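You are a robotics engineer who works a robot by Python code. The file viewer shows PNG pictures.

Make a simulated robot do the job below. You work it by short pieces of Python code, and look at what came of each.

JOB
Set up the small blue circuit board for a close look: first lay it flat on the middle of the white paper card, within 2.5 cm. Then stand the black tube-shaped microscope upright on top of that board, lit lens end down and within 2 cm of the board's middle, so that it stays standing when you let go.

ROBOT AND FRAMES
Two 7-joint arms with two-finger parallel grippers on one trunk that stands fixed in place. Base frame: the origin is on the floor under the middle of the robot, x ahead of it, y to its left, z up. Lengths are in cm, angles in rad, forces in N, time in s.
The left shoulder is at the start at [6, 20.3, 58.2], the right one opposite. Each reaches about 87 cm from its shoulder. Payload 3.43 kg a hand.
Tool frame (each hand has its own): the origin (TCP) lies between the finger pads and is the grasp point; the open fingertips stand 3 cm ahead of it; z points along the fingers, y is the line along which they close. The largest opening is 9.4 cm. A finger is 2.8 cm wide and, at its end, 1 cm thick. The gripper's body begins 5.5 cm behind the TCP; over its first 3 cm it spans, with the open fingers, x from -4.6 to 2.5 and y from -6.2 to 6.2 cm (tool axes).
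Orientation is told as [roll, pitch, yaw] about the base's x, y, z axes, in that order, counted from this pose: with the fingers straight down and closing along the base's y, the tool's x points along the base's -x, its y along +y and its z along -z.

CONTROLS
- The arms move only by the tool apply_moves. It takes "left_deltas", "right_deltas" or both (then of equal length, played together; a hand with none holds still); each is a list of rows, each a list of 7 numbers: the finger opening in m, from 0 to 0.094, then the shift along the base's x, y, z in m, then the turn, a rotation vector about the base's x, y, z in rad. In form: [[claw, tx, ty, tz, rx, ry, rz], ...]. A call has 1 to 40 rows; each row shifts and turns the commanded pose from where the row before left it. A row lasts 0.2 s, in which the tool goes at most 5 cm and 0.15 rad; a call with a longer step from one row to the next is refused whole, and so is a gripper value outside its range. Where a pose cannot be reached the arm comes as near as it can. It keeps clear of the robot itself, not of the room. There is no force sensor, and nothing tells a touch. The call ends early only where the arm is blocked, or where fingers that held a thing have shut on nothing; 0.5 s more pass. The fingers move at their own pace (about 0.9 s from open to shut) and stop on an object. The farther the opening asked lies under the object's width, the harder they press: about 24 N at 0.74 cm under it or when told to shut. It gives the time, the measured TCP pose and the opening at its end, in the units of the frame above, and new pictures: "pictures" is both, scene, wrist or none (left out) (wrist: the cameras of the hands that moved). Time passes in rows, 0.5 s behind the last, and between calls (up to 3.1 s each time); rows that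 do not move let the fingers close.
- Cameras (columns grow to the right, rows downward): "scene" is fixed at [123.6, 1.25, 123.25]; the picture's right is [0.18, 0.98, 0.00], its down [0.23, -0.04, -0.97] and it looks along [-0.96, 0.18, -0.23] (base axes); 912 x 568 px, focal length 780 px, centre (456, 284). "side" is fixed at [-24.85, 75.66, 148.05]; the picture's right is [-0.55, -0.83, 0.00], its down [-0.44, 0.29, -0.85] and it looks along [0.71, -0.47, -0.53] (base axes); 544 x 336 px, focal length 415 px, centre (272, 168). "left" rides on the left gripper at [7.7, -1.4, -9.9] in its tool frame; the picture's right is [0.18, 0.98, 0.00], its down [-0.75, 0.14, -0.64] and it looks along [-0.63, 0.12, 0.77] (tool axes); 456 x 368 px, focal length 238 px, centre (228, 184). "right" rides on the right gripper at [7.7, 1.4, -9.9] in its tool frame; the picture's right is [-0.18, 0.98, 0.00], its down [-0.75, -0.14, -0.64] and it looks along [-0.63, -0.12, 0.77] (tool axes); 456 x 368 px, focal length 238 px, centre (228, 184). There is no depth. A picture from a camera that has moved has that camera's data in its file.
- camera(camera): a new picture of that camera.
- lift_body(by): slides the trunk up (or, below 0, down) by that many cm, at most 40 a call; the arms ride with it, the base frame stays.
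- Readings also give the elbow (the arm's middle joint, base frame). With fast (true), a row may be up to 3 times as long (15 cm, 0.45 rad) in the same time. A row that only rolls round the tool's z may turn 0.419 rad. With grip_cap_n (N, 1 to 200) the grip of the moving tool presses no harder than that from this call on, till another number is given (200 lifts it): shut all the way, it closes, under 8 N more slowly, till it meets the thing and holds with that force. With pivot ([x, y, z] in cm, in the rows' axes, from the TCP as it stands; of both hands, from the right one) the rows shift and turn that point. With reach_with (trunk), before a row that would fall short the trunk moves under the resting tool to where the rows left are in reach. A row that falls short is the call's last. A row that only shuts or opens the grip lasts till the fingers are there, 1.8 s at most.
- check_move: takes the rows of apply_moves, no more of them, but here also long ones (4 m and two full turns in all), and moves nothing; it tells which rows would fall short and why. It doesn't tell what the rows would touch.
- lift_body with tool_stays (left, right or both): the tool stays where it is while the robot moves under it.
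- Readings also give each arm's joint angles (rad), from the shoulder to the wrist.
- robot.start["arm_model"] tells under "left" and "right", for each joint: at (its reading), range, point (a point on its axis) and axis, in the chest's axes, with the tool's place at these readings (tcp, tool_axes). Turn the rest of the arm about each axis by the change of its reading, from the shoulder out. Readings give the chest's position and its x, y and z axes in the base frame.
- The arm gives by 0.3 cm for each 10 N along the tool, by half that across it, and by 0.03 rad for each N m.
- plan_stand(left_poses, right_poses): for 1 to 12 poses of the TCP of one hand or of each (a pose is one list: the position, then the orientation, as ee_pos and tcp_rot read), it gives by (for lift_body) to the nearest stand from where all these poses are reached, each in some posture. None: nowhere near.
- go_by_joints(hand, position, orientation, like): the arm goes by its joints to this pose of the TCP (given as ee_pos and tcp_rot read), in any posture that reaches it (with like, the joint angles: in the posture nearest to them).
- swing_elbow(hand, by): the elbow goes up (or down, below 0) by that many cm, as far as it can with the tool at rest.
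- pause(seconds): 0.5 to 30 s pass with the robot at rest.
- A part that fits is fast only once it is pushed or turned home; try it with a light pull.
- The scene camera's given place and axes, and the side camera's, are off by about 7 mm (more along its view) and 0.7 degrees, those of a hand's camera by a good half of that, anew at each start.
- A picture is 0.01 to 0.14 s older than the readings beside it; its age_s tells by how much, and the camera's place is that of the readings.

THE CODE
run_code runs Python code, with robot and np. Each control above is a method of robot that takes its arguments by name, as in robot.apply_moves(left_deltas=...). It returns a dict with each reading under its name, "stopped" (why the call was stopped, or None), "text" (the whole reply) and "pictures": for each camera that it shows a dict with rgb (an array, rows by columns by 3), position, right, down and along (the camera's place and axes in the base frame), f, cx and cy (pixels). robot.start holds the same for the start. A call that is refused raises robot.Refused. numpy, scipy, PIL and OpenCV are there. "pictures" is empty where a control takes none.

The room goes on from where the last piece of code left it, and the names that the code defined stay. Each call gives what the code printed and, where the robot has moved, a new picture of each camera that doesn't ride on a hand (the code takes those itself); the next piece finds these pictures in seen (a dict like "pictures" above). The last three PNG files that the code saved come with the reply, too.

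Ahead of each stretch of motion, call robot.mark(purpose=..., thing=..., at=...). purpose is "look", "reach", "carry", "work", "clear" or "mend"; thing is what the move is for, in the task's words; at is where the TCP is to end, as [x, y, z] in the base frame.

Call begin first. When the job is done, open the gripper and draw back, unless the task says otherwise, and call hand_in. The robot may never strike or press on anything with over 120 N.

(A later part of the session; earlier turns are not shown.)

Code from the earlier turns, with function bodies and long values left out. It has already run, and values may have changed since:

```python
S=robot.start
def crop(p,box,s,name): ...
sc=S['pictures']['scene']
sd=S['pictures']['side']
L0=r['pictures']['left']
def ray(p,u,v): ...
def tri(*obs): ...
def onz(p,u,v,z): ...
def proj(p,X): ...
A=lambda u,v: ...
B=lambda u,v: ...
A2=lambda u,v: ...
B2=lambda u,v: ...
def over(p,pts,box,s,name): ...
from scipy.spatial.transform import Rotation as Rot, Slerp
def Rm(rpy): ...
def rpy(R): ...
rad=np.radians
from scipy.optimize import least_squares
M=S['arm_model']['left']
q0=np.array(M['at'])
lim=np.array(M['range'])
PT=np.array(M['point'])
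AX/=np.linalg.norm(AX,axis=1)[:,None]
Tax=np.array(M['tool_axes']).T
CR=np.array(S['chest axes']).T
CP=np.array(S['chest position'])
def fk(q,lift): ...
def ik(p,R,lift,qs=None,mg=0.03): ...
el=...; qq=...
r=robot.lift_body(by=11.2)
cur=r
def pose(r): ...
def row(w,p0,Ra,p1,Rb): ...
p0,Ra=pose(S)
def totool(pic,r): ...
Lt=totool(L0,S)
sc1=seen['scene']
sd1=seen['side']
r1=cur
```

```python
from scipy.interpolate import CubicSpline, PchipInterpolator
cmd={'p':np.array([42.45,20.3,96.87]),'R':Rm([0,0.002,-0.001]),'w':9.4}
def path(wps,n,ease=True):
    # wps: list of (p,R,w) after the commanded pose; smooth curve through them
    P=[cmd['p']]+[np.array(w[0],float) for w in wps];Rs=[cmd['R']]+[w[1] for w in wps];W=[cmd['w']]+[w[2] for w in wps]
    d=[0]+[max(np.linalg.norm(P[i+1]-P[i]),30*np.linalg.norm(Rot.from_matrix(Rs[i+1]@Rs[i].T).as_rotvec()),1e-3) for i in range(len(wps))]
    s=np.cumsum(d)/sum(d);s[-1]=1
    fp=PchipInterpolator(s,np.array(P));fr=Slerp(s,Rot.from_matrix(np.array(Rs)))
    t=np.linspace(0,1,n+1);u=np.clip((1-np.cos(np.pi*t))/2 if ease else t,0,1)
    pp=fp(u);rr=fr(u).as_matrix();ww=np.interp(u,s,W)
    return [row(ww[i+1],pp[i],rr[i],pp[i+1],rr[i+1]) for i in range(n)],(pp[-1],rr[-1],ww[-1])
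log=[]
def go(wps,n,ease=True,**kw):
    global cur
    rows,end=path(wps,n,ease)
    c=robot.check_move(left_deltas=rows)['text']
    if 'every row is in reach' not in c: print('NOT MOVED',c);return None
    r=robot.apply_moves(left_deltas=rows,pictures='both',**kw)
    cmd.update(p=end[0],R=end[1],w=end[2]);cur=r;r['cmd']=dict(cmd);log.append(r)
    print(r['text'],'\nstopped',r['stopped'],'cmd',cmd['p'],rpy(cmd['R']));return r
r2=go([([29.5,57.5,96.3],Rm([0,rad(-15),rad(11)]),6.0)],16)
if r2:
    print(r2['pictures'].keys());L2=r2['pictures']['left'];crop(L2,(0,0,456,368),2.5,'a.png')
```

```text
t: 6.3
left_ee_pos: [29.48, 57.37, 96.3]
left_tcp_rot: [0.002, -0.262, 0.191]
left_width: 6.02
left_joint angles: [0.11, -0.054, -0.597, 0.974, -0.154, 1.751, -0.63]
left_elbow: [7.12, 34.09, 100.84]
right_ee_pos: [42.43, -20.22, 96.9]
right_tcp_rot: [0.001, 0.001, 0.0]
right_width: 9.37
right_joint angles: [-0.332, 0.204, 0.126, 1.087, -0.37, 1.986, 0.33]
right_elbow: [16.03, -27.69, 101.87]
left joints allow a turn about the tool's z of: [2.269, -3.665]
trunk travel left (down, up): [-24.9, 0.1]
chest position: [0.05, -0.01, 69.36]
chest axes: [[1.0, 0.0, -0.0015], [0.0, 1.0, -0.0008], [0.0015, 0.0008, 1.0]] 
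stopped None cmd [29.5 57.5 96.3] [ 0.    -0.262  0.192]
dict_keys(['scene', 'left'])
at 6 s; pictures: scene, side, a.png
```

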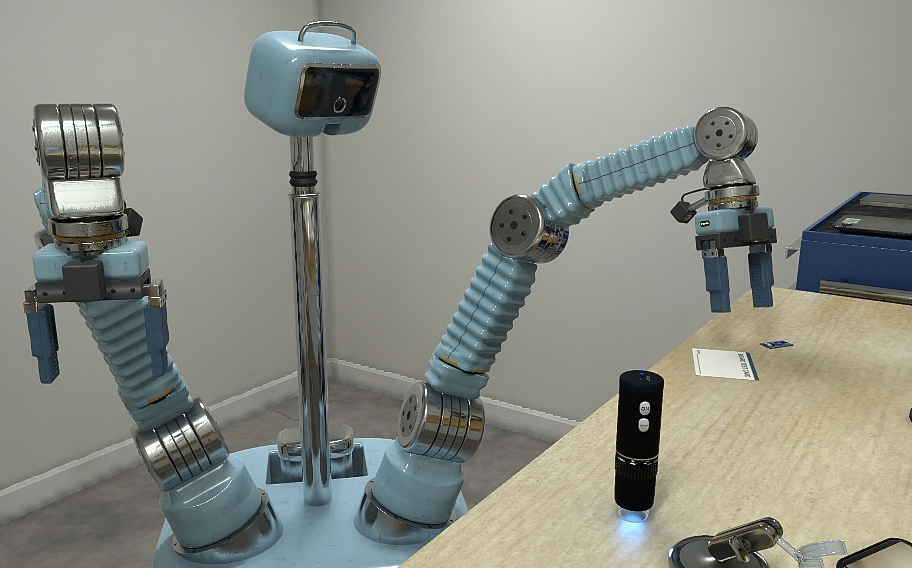

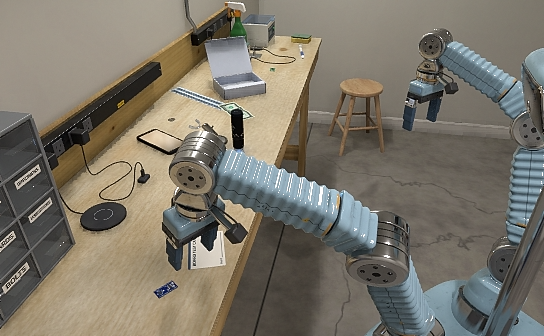

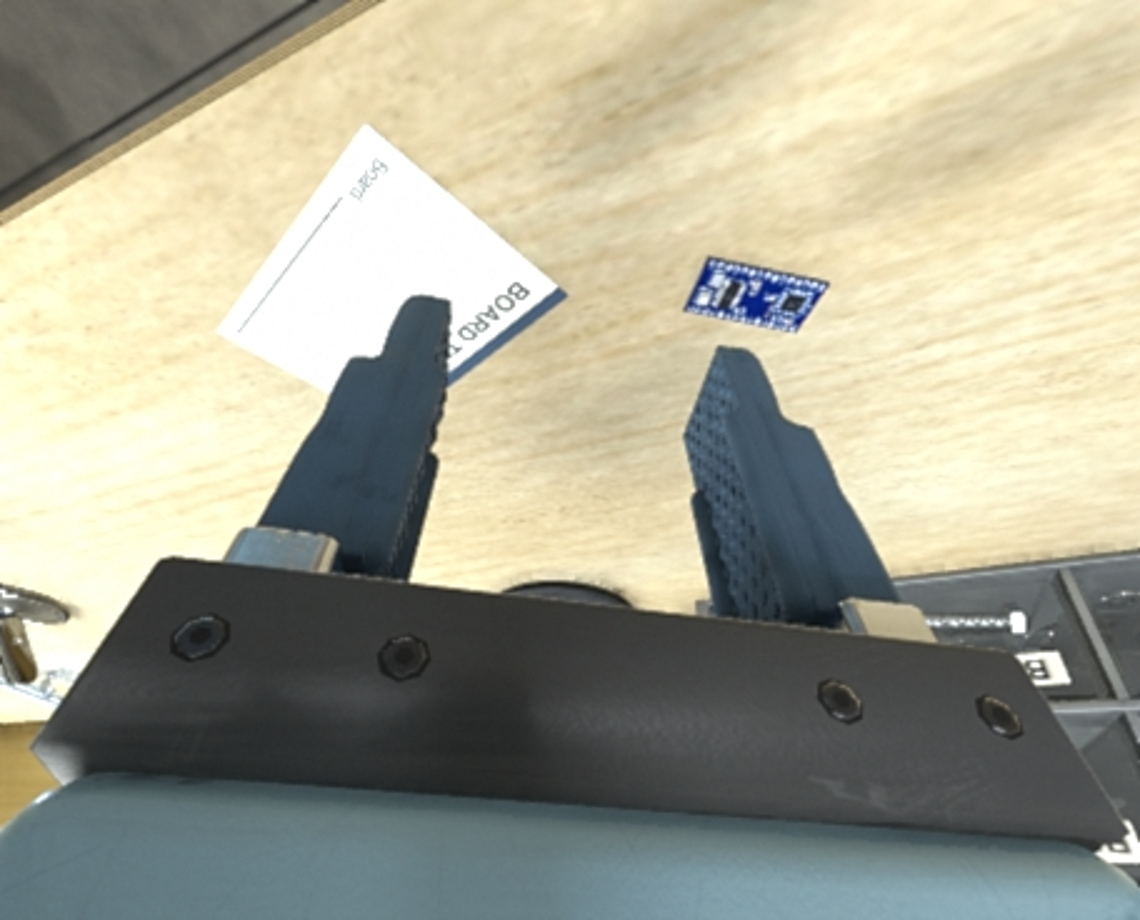

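```python
sc2=seen['scene'];sd2=seen['side']
crop(L2,(150,90,345,190),7,'a.png');crop(sc2,(685,280,805,390),9,'b.png');crop(sd2,(145,220,235,305),12,'c.png')
```

```text
at 6 s; pictures: a.png, b.png, c.png
```

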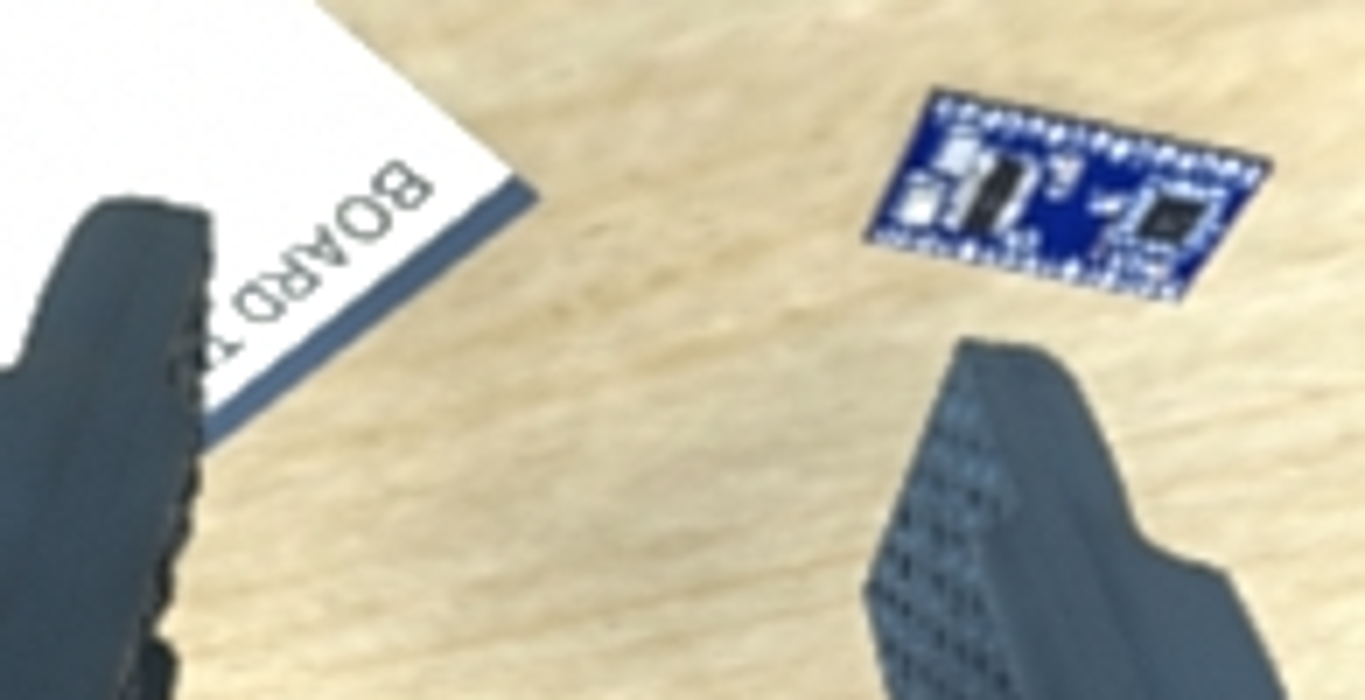

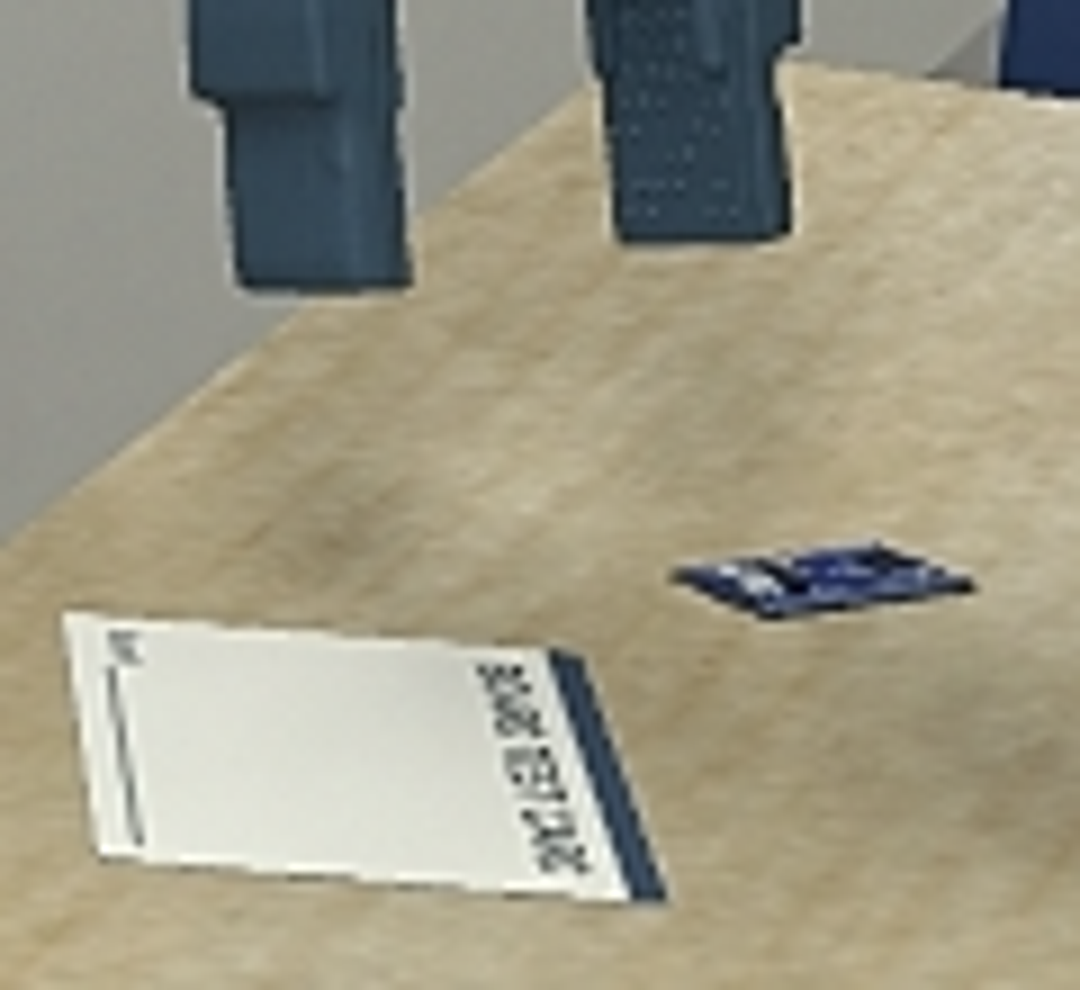

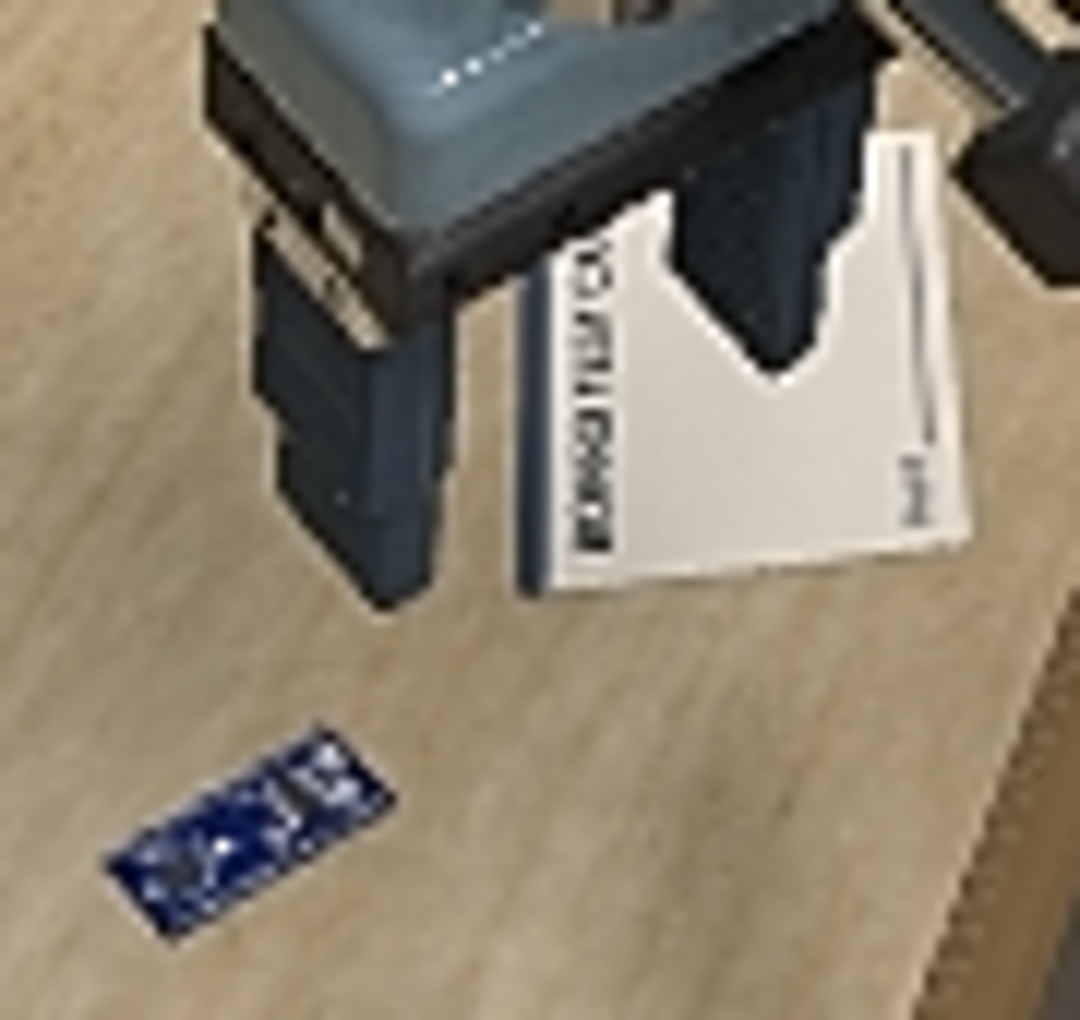

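```python
HC=dict(Lt);HC['position']=np.array([7.7,-1.4,-9.9])
print(totool(L2,r2)['position'],totool(L2,r2)['along'])
poses={'L0':(*pose(S),9.4),'L1':(*pose(r1),9.4),'L2':((pose(r2)[0]+r2['cmd']['p'])/2,pose(r2)[1],6.0),'R1':(np.array([42.47,-20.25,96.87]),Rm(r1['right_tcp_rot']),9.4)}
obs=[] # (camera, point spec, uv, sigma)
def add(cam,off,s,items,sig=0.5):
    for pt,(u,v) in items: obs.append((cam,pt,np.array([off[0]+u/s,off[1]+v/s]),sig))
F=lambda k,sx,sy,out=0:('f',k,sx,sy,out)
# card corners: ('c',sx,sy) ; board corners ('b',sx,sy,top)
add('L0',(0,0),1,[(F('L0',1,-1),(149.6,114.6)),(F('L0',-1,-1),(151.1,155)),(F('L0',1,1),(314.3,143.1)),(F('L0',-1,1),(297.9,178.6))])
add('sc',(15,320),7,[(F('R1',-1,-1),(250,448)),(F('R1',1,-1),(307,380)),(F('R1',-1,1),(962,402))],0.7)
add('sc',(420,300),8,[(F('L1',-1,-1),(271,478)),(F('L1',-1,1),(953,438)),(F('L1',1,1),(897,372))],0.7)
add('sd',(275,90),7,[(F('L1',1,1,.9),(137,591)),(F('L1',1,1),(154,586)),(F('L1',-1,1,.9),(92,558)),(F('R1',1,1,.9),(945,288)),(F('R1',-1,1,.9),(893,262)),(F('R1',1,-1),(1113,226)),(F('R1',-1,-1),(1061,203))],0.7)
add('L2',(150,90),7,[(F('L2',1,-1),(211,210)),(F('L2',1,1),(960,339)),(F('L2',-1,1),(864,590)),(('c',-1,1),(541,199)),(('b',-1,-1,0),(933,84)),(('b',-1,1,0),(1274,158)),(('b',1,1,1),(1181,303)),(('b',1,-1,.5),(863,241))])
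add('L2',(0,0),2.5,[(('c',-1,-1),(366,123)),(('c',1,-1),(216,330))],0.7)
add('sc',(685,280),9,[(F('L2',-1,-1),(413,288)),(F('L2',1,1),(617,243)),(F('L2',-1,1),(752,246)),(('c',-1,-1),(62,611)),(('c',-1,1),(581,651)),(('c',1,1),(669,903)),(('c',1,-1),(99,856)),
  (('b',-1,-1,1),(668,570)),(('b',1,-1,0),(765,620)),(('b',1,1,0),(977,590)),(('b',-1,1,1),(878,543))])
add('sd',(145,220),12,[(F('L2',1,-1),(772,380)),(F('L2',-1,-1),(670,262)),(F('L2',1,1),(432,588)),(F('L2',-1,1,.9),(277,485)),(('c',-1,-1),(974,540)),(('c',-1,1),(519,598)),(('c',1,-1),(934,129)),
  (('b',-1,-1,.5),(401,799)),(('b',1,-1,1),(321,722)),(('b',1,1,1),(101,863)),(('b',-1,1,0),(170,945))])
add('sd',(120,80),4.5,[(('c',1,1),(310,694))])
def camadj(c,d):
    q={k:c[k] for k in('f','cx','cy')};Rd=Rot.from_rotvec(d[3:]).as_matrix();q['position']=c['position']+d[:3]
    for k in('right','down','along'):q[k]=Rd@c[k]
    return q
def solve(extra={},verbose=True):
    V={'sc':(np.zeros(6),[.7,.5,.5]+[.009]*3),'sd':(np.zeros(6),[.6]*3+[.009]*3),'hc':(np.zeros(6),[.3]*3+[.005]*3),'tip':([2.8,1.35,0],[.4,.1,.04]),'z':([89],[5]),
       'card':([35,52.6,rad(-24),10.5,7.4],[5,5,1,2,2]),'board':([29.5,63.4,rad(11),4,2.1,.16],[5,5,1,1,1,.04])}
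    for k in poses: V[k]=(np.zeros(6),[.06]*3+[.002]*3)
    V.update(extra)
    keys=list(V);x0=np.concatenate([np.array(V[k][0],float) for k in keys]);sg=np.concatenate([np.array(V[k][1],float) for k in keys]);ix=np.cumsum([0]+[len(V[k][0]) for k in keys])
    un=lambda x:{k:x[ix[i]:ix[i+1]] for i,k in enumerate(keys)}
    def build(v):
        PS={k:(p+v[k][:3],Rot.from_rotvec(v[k][3:]).as_matrix()@R,w) for k,(p,R,w) in poses.items()}
        C={'sc':camadj(sc,v['sc']),'sd':camadj(sd,v['sd'])};h=camadj(HC,v['hc']);C['tool']=h
        for k,(p,R,w) in PS.items():
            q=dict(h);q['position']=p+R@h['position']
            for a in('right','down','along'):q[a]=R@h[a]
            C[k]=q
        return PS,C
    def point(pt,v,PS):
        if callable(pt): return pt(v,PS)
        if pt[0]=='f':
            p,R,w=PS[pt[1]];return p+R@np.array([pt[2]*v['tip'][1],pt[3]*(w/2+pt[4]+v['tip'][2]),v['tip'][0]])
        o=v['card' if pt[0]=='c' else 'board'];c,s=np.cos(o[2]),np.sin(o[2])
        a,b=(pt[1]*o[3]/2,pt[2]*o[4]/2) if pt[0]=='c' else (pt[1]*o[4]/2,pt[2]*o[3]/2)
        return np.array([o[0]+c*a-s*b,o[1]+s*a+c*b,v['z'][0]+(0.04 if pt[0]=='c' else pt[3]*o[5])])
    def f(x):
        v=un(x);PS,C=build(v)
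        return np.concatenate([(proj(C[c],point(pt,v,PS))-uv)/s for c,pt,uv,s in obs]+[(x-x0)/sg])
    r=least_squares(f,x0,x_scale=sg);v=un(r.x);cov=np.linalg.inv(r.jac.T@r.jac);e=un(np.sqrt(np.diag(cov)))
    if verbose:
        for k in keys: print(k,v[k],'+-',e[k])
        g=np.zeros(len(x0));g[ix[keys.index('z')]]=1;g[ix[keys.index('tip')]]=1
        print('touch z',g@r.x,np.sqrt(g@cov@g))
        res=r.fun[:2*len(obs)].reshape(-1,2);print('rms',np.sqrt((res**2).mean()))
        for o,q in zip(obs,res):
            if np.abs(q).max()>2:print(o[:2],q)
    return v,*build(v)
v,PS,C=solve()
```

```text
[  7.628  -1.505 -10.052] [-0.63   0.119  0.767]
sc [-1.206 -0.109 -0.306 -0.001 -0.014 -0.001] +- [0.181 0.227 0.323 0.001 0.004 0.002]
sd [-0.278  0.478 -0.114  0.002 -0.001 -0.   ] +- [0.347 0.219 0.411 0.003 0.005 0.002]
hc [-0.158 -0.151  0.021  0.004  0.     0.002] +- [0.065 0.062 0.21  0.003 0.004 0.003]
tip [2.546 1.353 0.098] +- [0.215 0.014 0.017]
z [88.432] +- [0.219]
card [35.508 52.332 -0.426 10.474  7.366] +- [0.083 0.063 0.004 0.084 0.042]
board [29.914 63.293  0.172  3.987  2.101  0.141] +- [0.083 0.072 0.008 0.037 0.04  0.031]
L0 [-0.  0.  0.  0.  0.  0.] +- [0.06  0.06  0.06  0.002 0.002 0.002]
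L1 [-0.001  0.026 -0.039 -0.     0.     0.   ] +- [0.054 0.049 0.046 0.002 0.002 0.002]
L2 [ 0.002 -0.015  0.027 -0.     0.    -0.   ] +- [0.057 0.056 0.054 0.002 0.002 0.002]
R1 [ 0.01  -0.014  0.018  0.    -0.    -0.   ] +- [0.058 0.057 0.056 0.002 0.002 0.002]
touch z 90.97795090263355 0.06128709087493041
rms 0.40966035866942635
at 6 s; pictures: none, as the robot has not moved
```

```python
qn=np.array(cur['left_joint angles'])
for pit in (0,-2,-4):
    for z in (91.0,91.8,92.5):
        R=Rm([0,rad(pit),0.172]);p=np.array([29.91,63.29,z-2.55])-2.55*R[:,2]
        q,e=ik(p,R,11.2,qn,mg=0.0)
        rows,_=path([(p,R,6)],8)
        print(pit,z,q,round(e,2),robot.check_move(left_deltas=rows)['text'][:150])
```

```text
0 91.0 [ 0.478  0.284 -0.628  0.675 -0.003  1.927 -0.89 ] 0.0 every row is in reach
0 91.8 [ 0.515  0.309 -0.611  0.598  0.013  1.976 -0.897] 0.0 every row is in reach
0 92.5 [ 0.555  0.32  -0.558  0.548 -0.     2.007 -0.892] 0.16 every row is in reach
-2 91.0 [ 0.455  0.252 -0.64   0.724  0.007  1.884 -0.885] 0.0 every row is in reach
-2 91.8 [ 0.489  0.275 -0.625  0.656  0.023  1.929 -0.891] 0.0 every row is in reach
-2 92.5 [ 0.526  0.299 -0.607  0.586  0.039  1.974 -0.896] 0.0 every row is in reach
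-4 91.0 [ 0.434  0.222 -0.651  0.771  0.018  1.843 -0.881] 0.0 every row is in reach
-4 91.8 [ 0.464  0.243 -0.638  0.709  0.033  1.884 -0.887] 0.0 every row is in reach
-4 92.5 [ 0.496  0.264 -0.623  0.646  0.048  1.925 -0.891] 0.0 every row is in reach
at 6 s; pictures: scene, side
```

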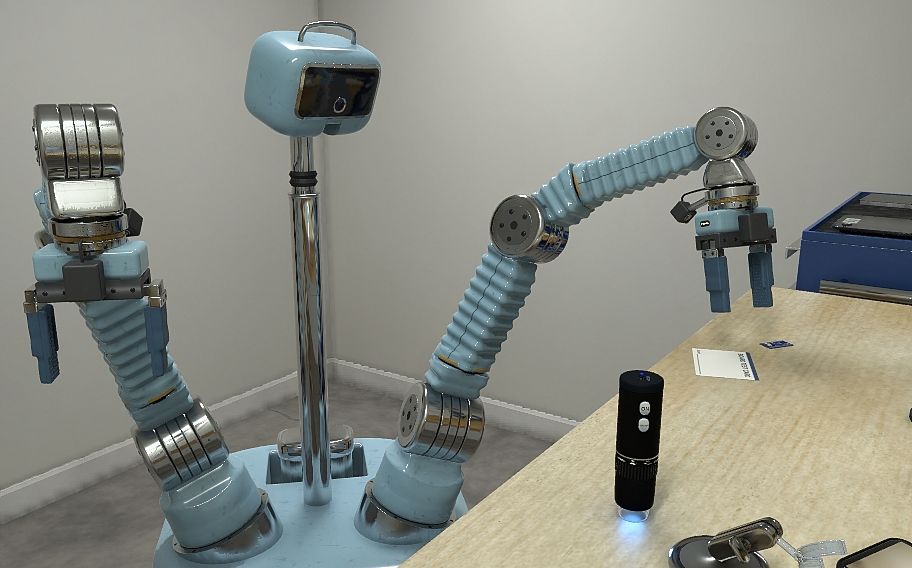

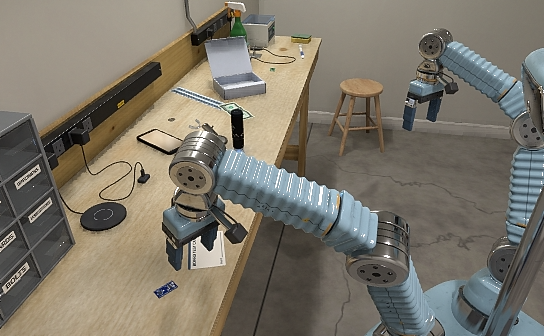

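```python
robot.mark(purpose="reach",thing="small blue circuit board",at=[29.9,63.3,91.0])
r3=go([([29.7,62.6,93.2],Rm([0,rad(-6),0.175]),5.4),([29.83,63.29,91.7],Rm([0,rad(-2),0.172]),5.2)],8)
if r3:
    L3=r3['pictures']['left'];crop(L3,(0,0,456,368),2.5,'a.png');crop(L3,(150,90,345,190),7,'b.png')
    sc3=r3['pictures']['scene'];crop(sc3,(730,305,820,365),12,'c.png')
```

```text
t: 8.6
left_ee_pos: [29.82, 63.22, 91.54]
left_tcp_rot: [0.0, -0.037, 0.175]
left_width: 5.17
left_joint angles: [0.415, 0.279, -0.759, 0.67, 0.077, 1.923, -0.916]
left_elbow: [16.11, 37.99, 97.13]
right_ee_pos: [42.43, -20.2, 96.91]
right_tcp_rot: [-0.001, 0.001, 0.0]
right_width: 9.37
right_joint angles: [-0.332, 0.204, 0.127, 1.087, -0.37, 1.986, 0.33]
right_elbow: [16.03, -27.69, 101.87]
left joints allow a turn about the tool's z of: [2.094, -4.189]
trunk travel left (down, up): [-24.9, 0.1]
chest position: [0.06, -0.0, 69.36]
chest axes: [[1.0, 0.0, -0.0018], [0.0, 1.0, -0.0011], [0.0018, 0.0011, 1.0]] 
stopped None cmd [29.83 63.29 91.7 ] [ 0.    -0.035  0.172]
at 9 s; pictures: scene, side, a.png, b.png, c.png
```

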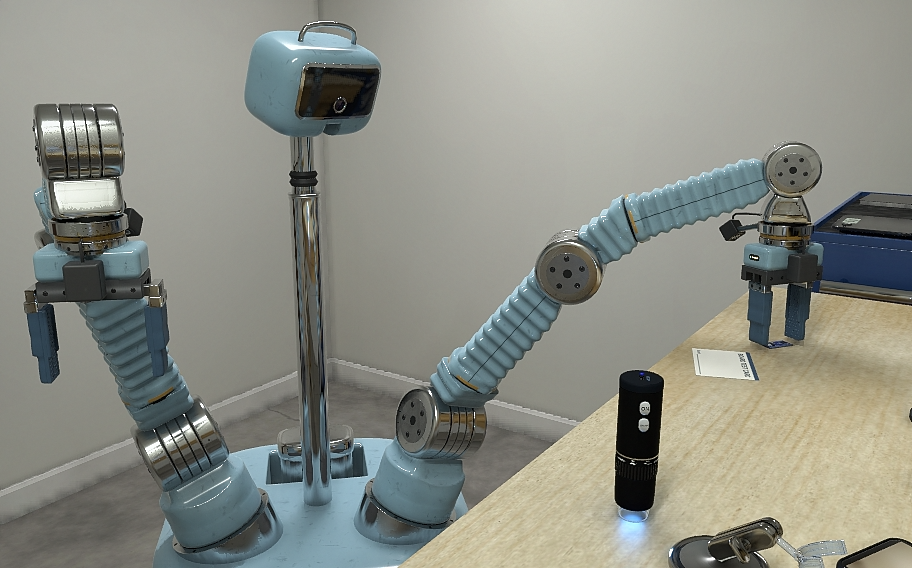

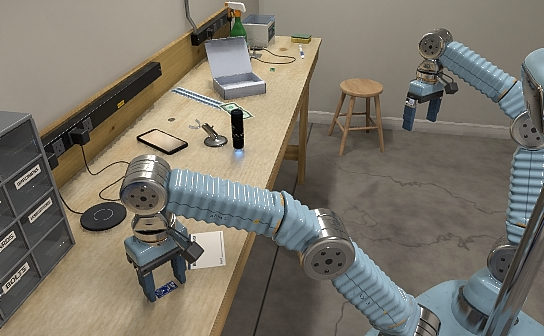

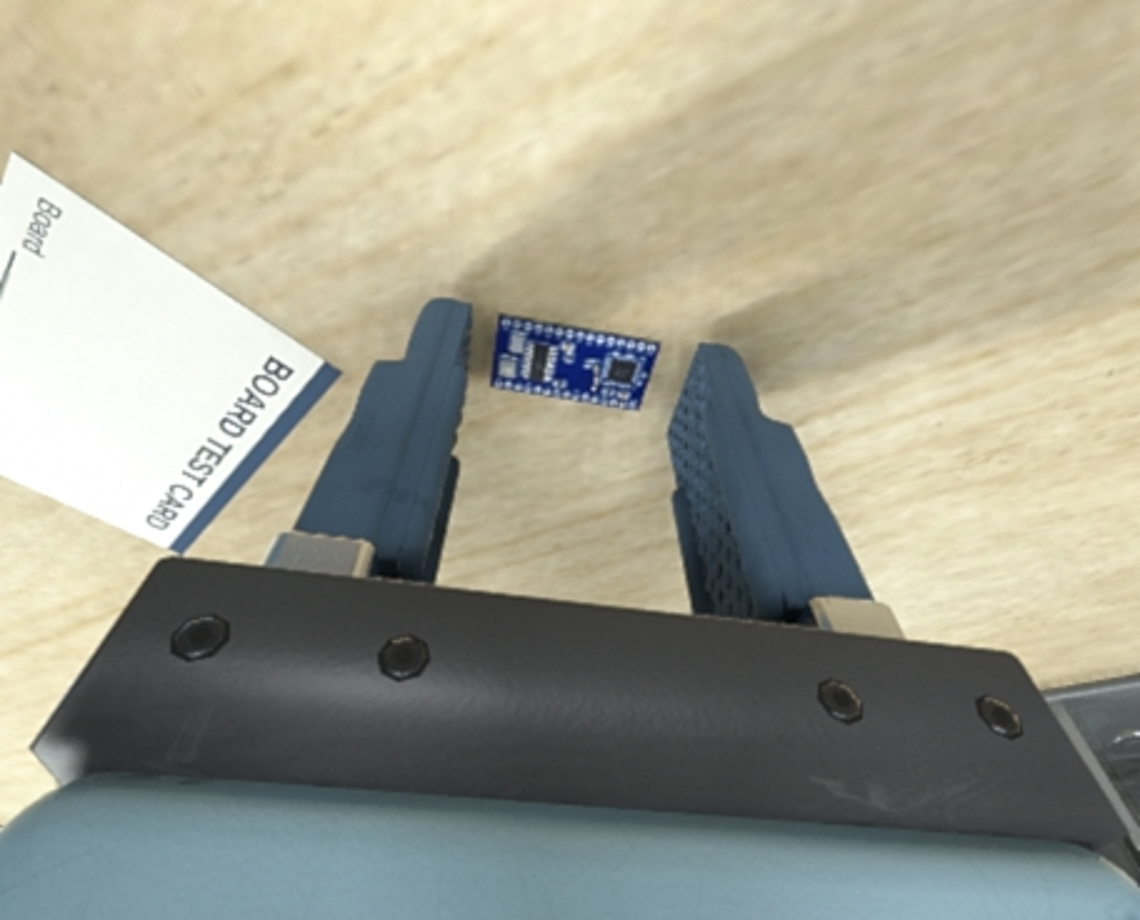

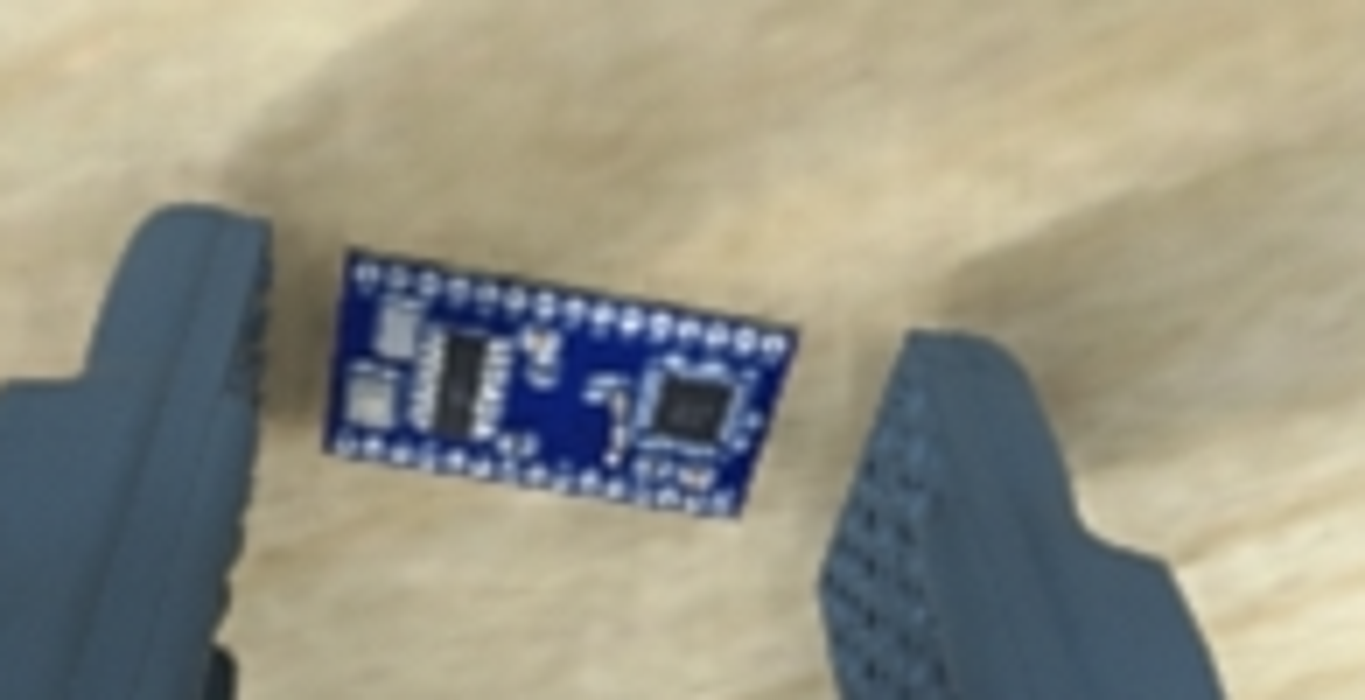

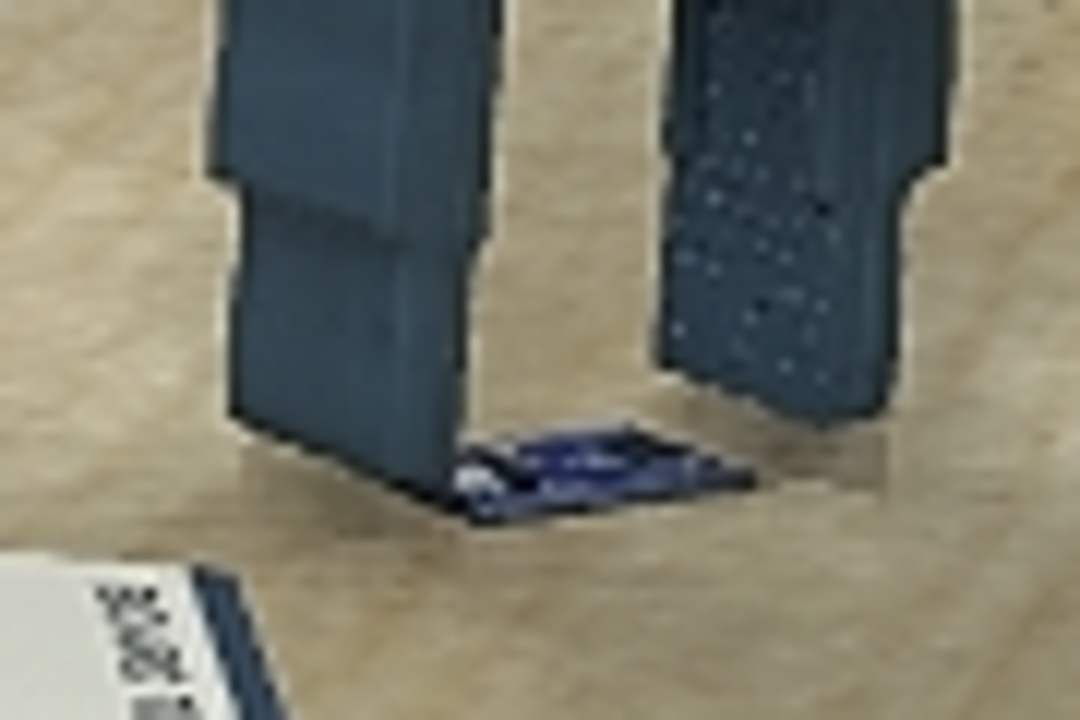

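```python
poses['L3']=((pose(r3)[0]+r3['cmd']['p'])/2,pose(r3)[1],5.2)
add('L3',(150,90),7,[(F('L3',1,-1),(271,220)),(F('L3',1,1),(907,331)),(F('L3',-1,1),(818,583)),(('b',-1,-1,0),(346,246)),(('b',-1,1,0),(801,326)),(('b',1,1,1),(741,519)),(('b',1,-1,1),(321,452))])
add('L3',(0,0),2.5,[(('c',-1,-1),(12,151)),(('c',-1,1),(343,372))],0.7)
add('sc',(730,305),12,[(F('L3',1,1),(655,364)),(F('L3',-1,1),(822,432)),(F('L3',1,-1,.9),(229,414))])
v,PS,C=solve()
p,R,w=PS['L3']
for sx in(1,-1):
    for sy in(-1,1): print(sx,sy,(p+R@[sx*1.35,sy*2.6,v['tip'][0]])[2]-v['z'][0])
print(p,rpy(R),cmd['p'])
```

```text
sc [-1.282 -0.172 -0.269 -0.001 -0.016 -0.001] +- [0.176 0.208 0.314 0.001 0.004 0.002]
sd [-0.149  0.483 -0.255  0.002 -0.001 -0.001] +- [0.339 0.214 0.402 0.003 0.005 0.002]
hc [-0.164 -0.119  0.167  0.005 -0.001  0.003] +- [0.06  0.054 0.188 0.003 0.004 0.002]
tip [2.657 1.347 0.077] +- [0.194 0.012 0.014]
z [88.318] +- [0.197]
card [35.596 52.313 -0.427 10.452  7.36 ] +- [0.062 0.049 0.004 0.081 0.036]
board [30.013 63.255  0.171  3.985  2.076  0.134] +- [0.054 0.048 0.006 0.027 0.032 0.03 ]
L0 [ 0. -0. -0.  0.  0. -0.] +- [0.06  0.06  0.06  0.002 0.002 0.002]
L1 [ 0.009  0.029 -0.043 -0.     0.     0.   ] +- [0.054 0.049 0.044 0.002 0.002 0.002]
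L2 [ 0.055 -0.043  0.018 -0.    -0.    -0.   ] +- [0.048 0.043 0.043 0.002 0.002 0.002]
R1 [ 0.013 -0.011  0.012  0.    -0.     0.   ] +- [0.058 0.057 0.055 0.002 0.002 0.002]
L3 [-0.066  0.023  0.019 -0.     0.    -0.001] +- [0.048 0.046 0.045 0.002 0.002 0.002]
touch z 90.97524212208879 0.04709143874900534
rms 0.5039155819706489
1 -1 0.6159357023735055
1 1 0.6158857865124077
-1 -1 0.7152821832593901
-1 1 0.7152322673983065
[29.759 63.278 91.639] [-0.    -0.037  0.174] [29.83 63.29 91.7 ]
at 9 s; pictures: none, as the robot has not moved
```

```python
Rg=Rm([0,0,0.171])
rows,end=path([([30.03,63.27,91.03],Rg,5.2)],3)
rows+=[[0.052,0,0,0,0,0,0],[0,0,0,0,0,0,0]]
r4=robot.apply_moves(left_deltas=rows,pictures='both',grip_cap_n=12)
cmd.update(p=end[0],R=end[1],w=0);cur=r4;r4['cmd']=dict(cmd);print(r4['text'],r4['stopped'])
L4=r4['pictures']['left'];crop(L4,(150,90,345,190),7,'b.png');crop(r4['pictures']['scene'],(730,305,820,365),12,'c.png')
```

```text
t: 10.5
left_ee_pos: [30.03, 63.43, 91.09]
left_tcp_rot: [-0.003, -0.002, 0.175]
left_width: 3.96
left_joint angles: [0.426, 0.307, -0.761, 0.649, 0.07, 1.946, -0.92]
left_elbow: [16.61, 38.58, 96.82]
right_ee_pos: [42.43, -20.2, 96.9]
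right_tcp_rot: [0.001, 0.001, 0.0]
right_width: 9.37
right_joint angles: [-0.332, 0.204, 0.127, 1.087, -0.37, 1.986, 0.33]
right_elbow: [16.03, -27.69, 101.87]
left joints allow a turn about the tool's z of: [2.094, -4.014]
trunk travel left (down, up): [-24.9, 0.1]
chest position: [0.07, -0.0, 69.36]
chest axes: [[1.0, 0.0, -0.0018], [0.0, 1.0, -0.0011], [0.0018, 0.0011, 1.0]] None
at 11 s; pictures: scene, side, b.png, c.png
```

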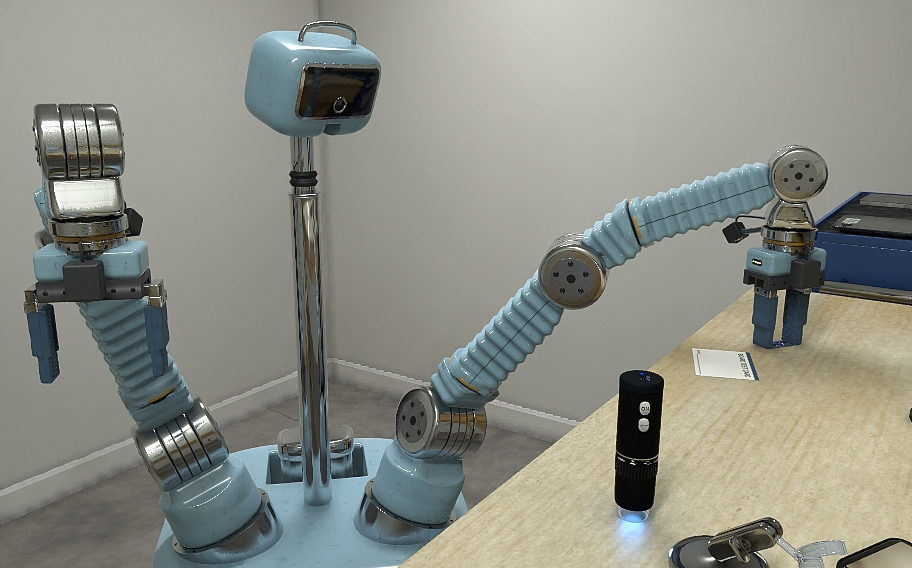

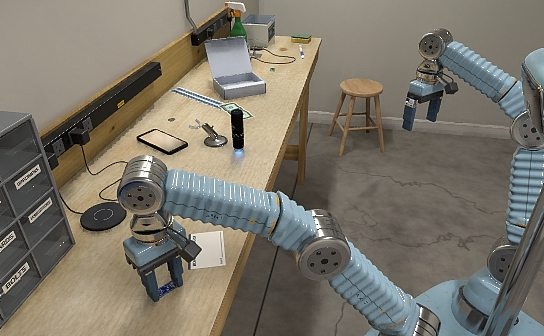

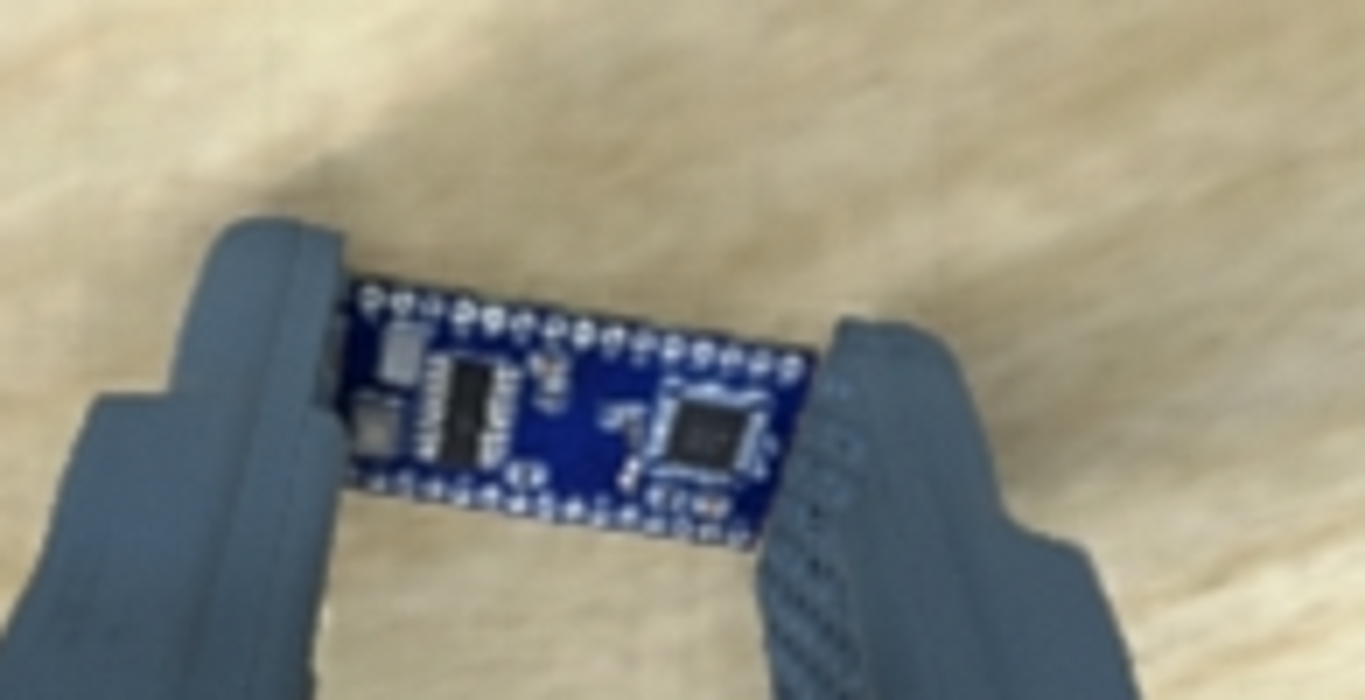

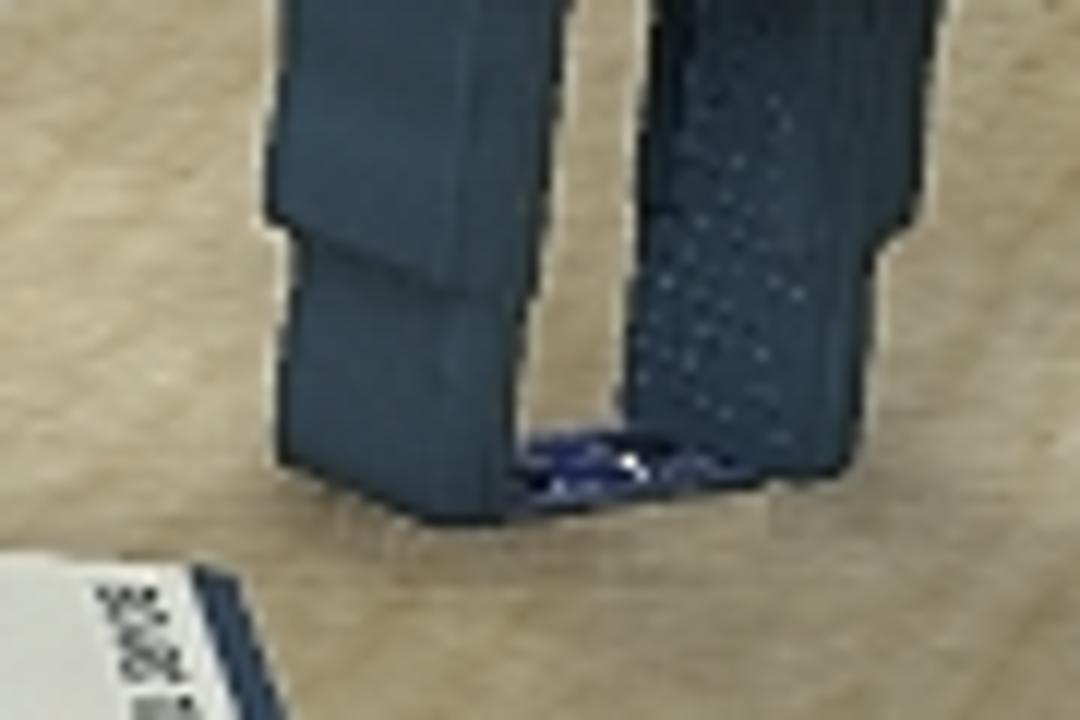

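```python
robot.mark(purpose="carry",thing="small blue circuit board",at=[35.6,52.3,91.1])
r5=go([([30.1,63.0,91.8],Rg,0),([32.6,57.7,93.2],Rg,0),([35.45,52.6,92.3],Rg,0),([35.6,52.31,91.13],Rg,0)],12)
if r5:
    L5=r5['pictures']['left'];crop(L5,(0,0,456,368),2.5,'a.png');crop(L5,(150,90,345,190),7,'b.png');crop(r5['pictures']['scene'],(680,325,770,385),12,'c.png')
```

```text
t: 13.2
left_ee_pos: [35.61, 52.23, 91.27]
left_tcp_rot: [-0.003, -0.002, 0.175]
left_width: 3.94
left_joint angles: [-0.086, 0.087, -0.653, 1.058, -0.248, 1.815, -0.469]
left_elbow: [11.99, 33.32, 100.86]
right_ee_pos: [42.42, -20.23, 96.9]
right_tcp_rot: [0.001, 0.001, 0.0]
right_width: 9.37
right_joint angles: [-0.332, 0.204, 0.127, 1.087, -0.37, 1.986, 0.33]
right_elbow: [16.03, -27.69, 101.87]
left joints allow a turn about the tool's z of: [2.443, -3.491]
trunk travel left (down, up): [-24.9, 0.1]
chest position: [0.06, -0.02, 69.36]
chest axes: [[1.0, 0.0, -0.0018], [0.0, 1.0, -0.0007], [0.0018, 0.0007, 1.0]] 
stopped None cmd [35.6  52.31 91.13] [0.    0.    0.171]
at 13 s; pictures: scene, side, a.png, b.png, c.png
```

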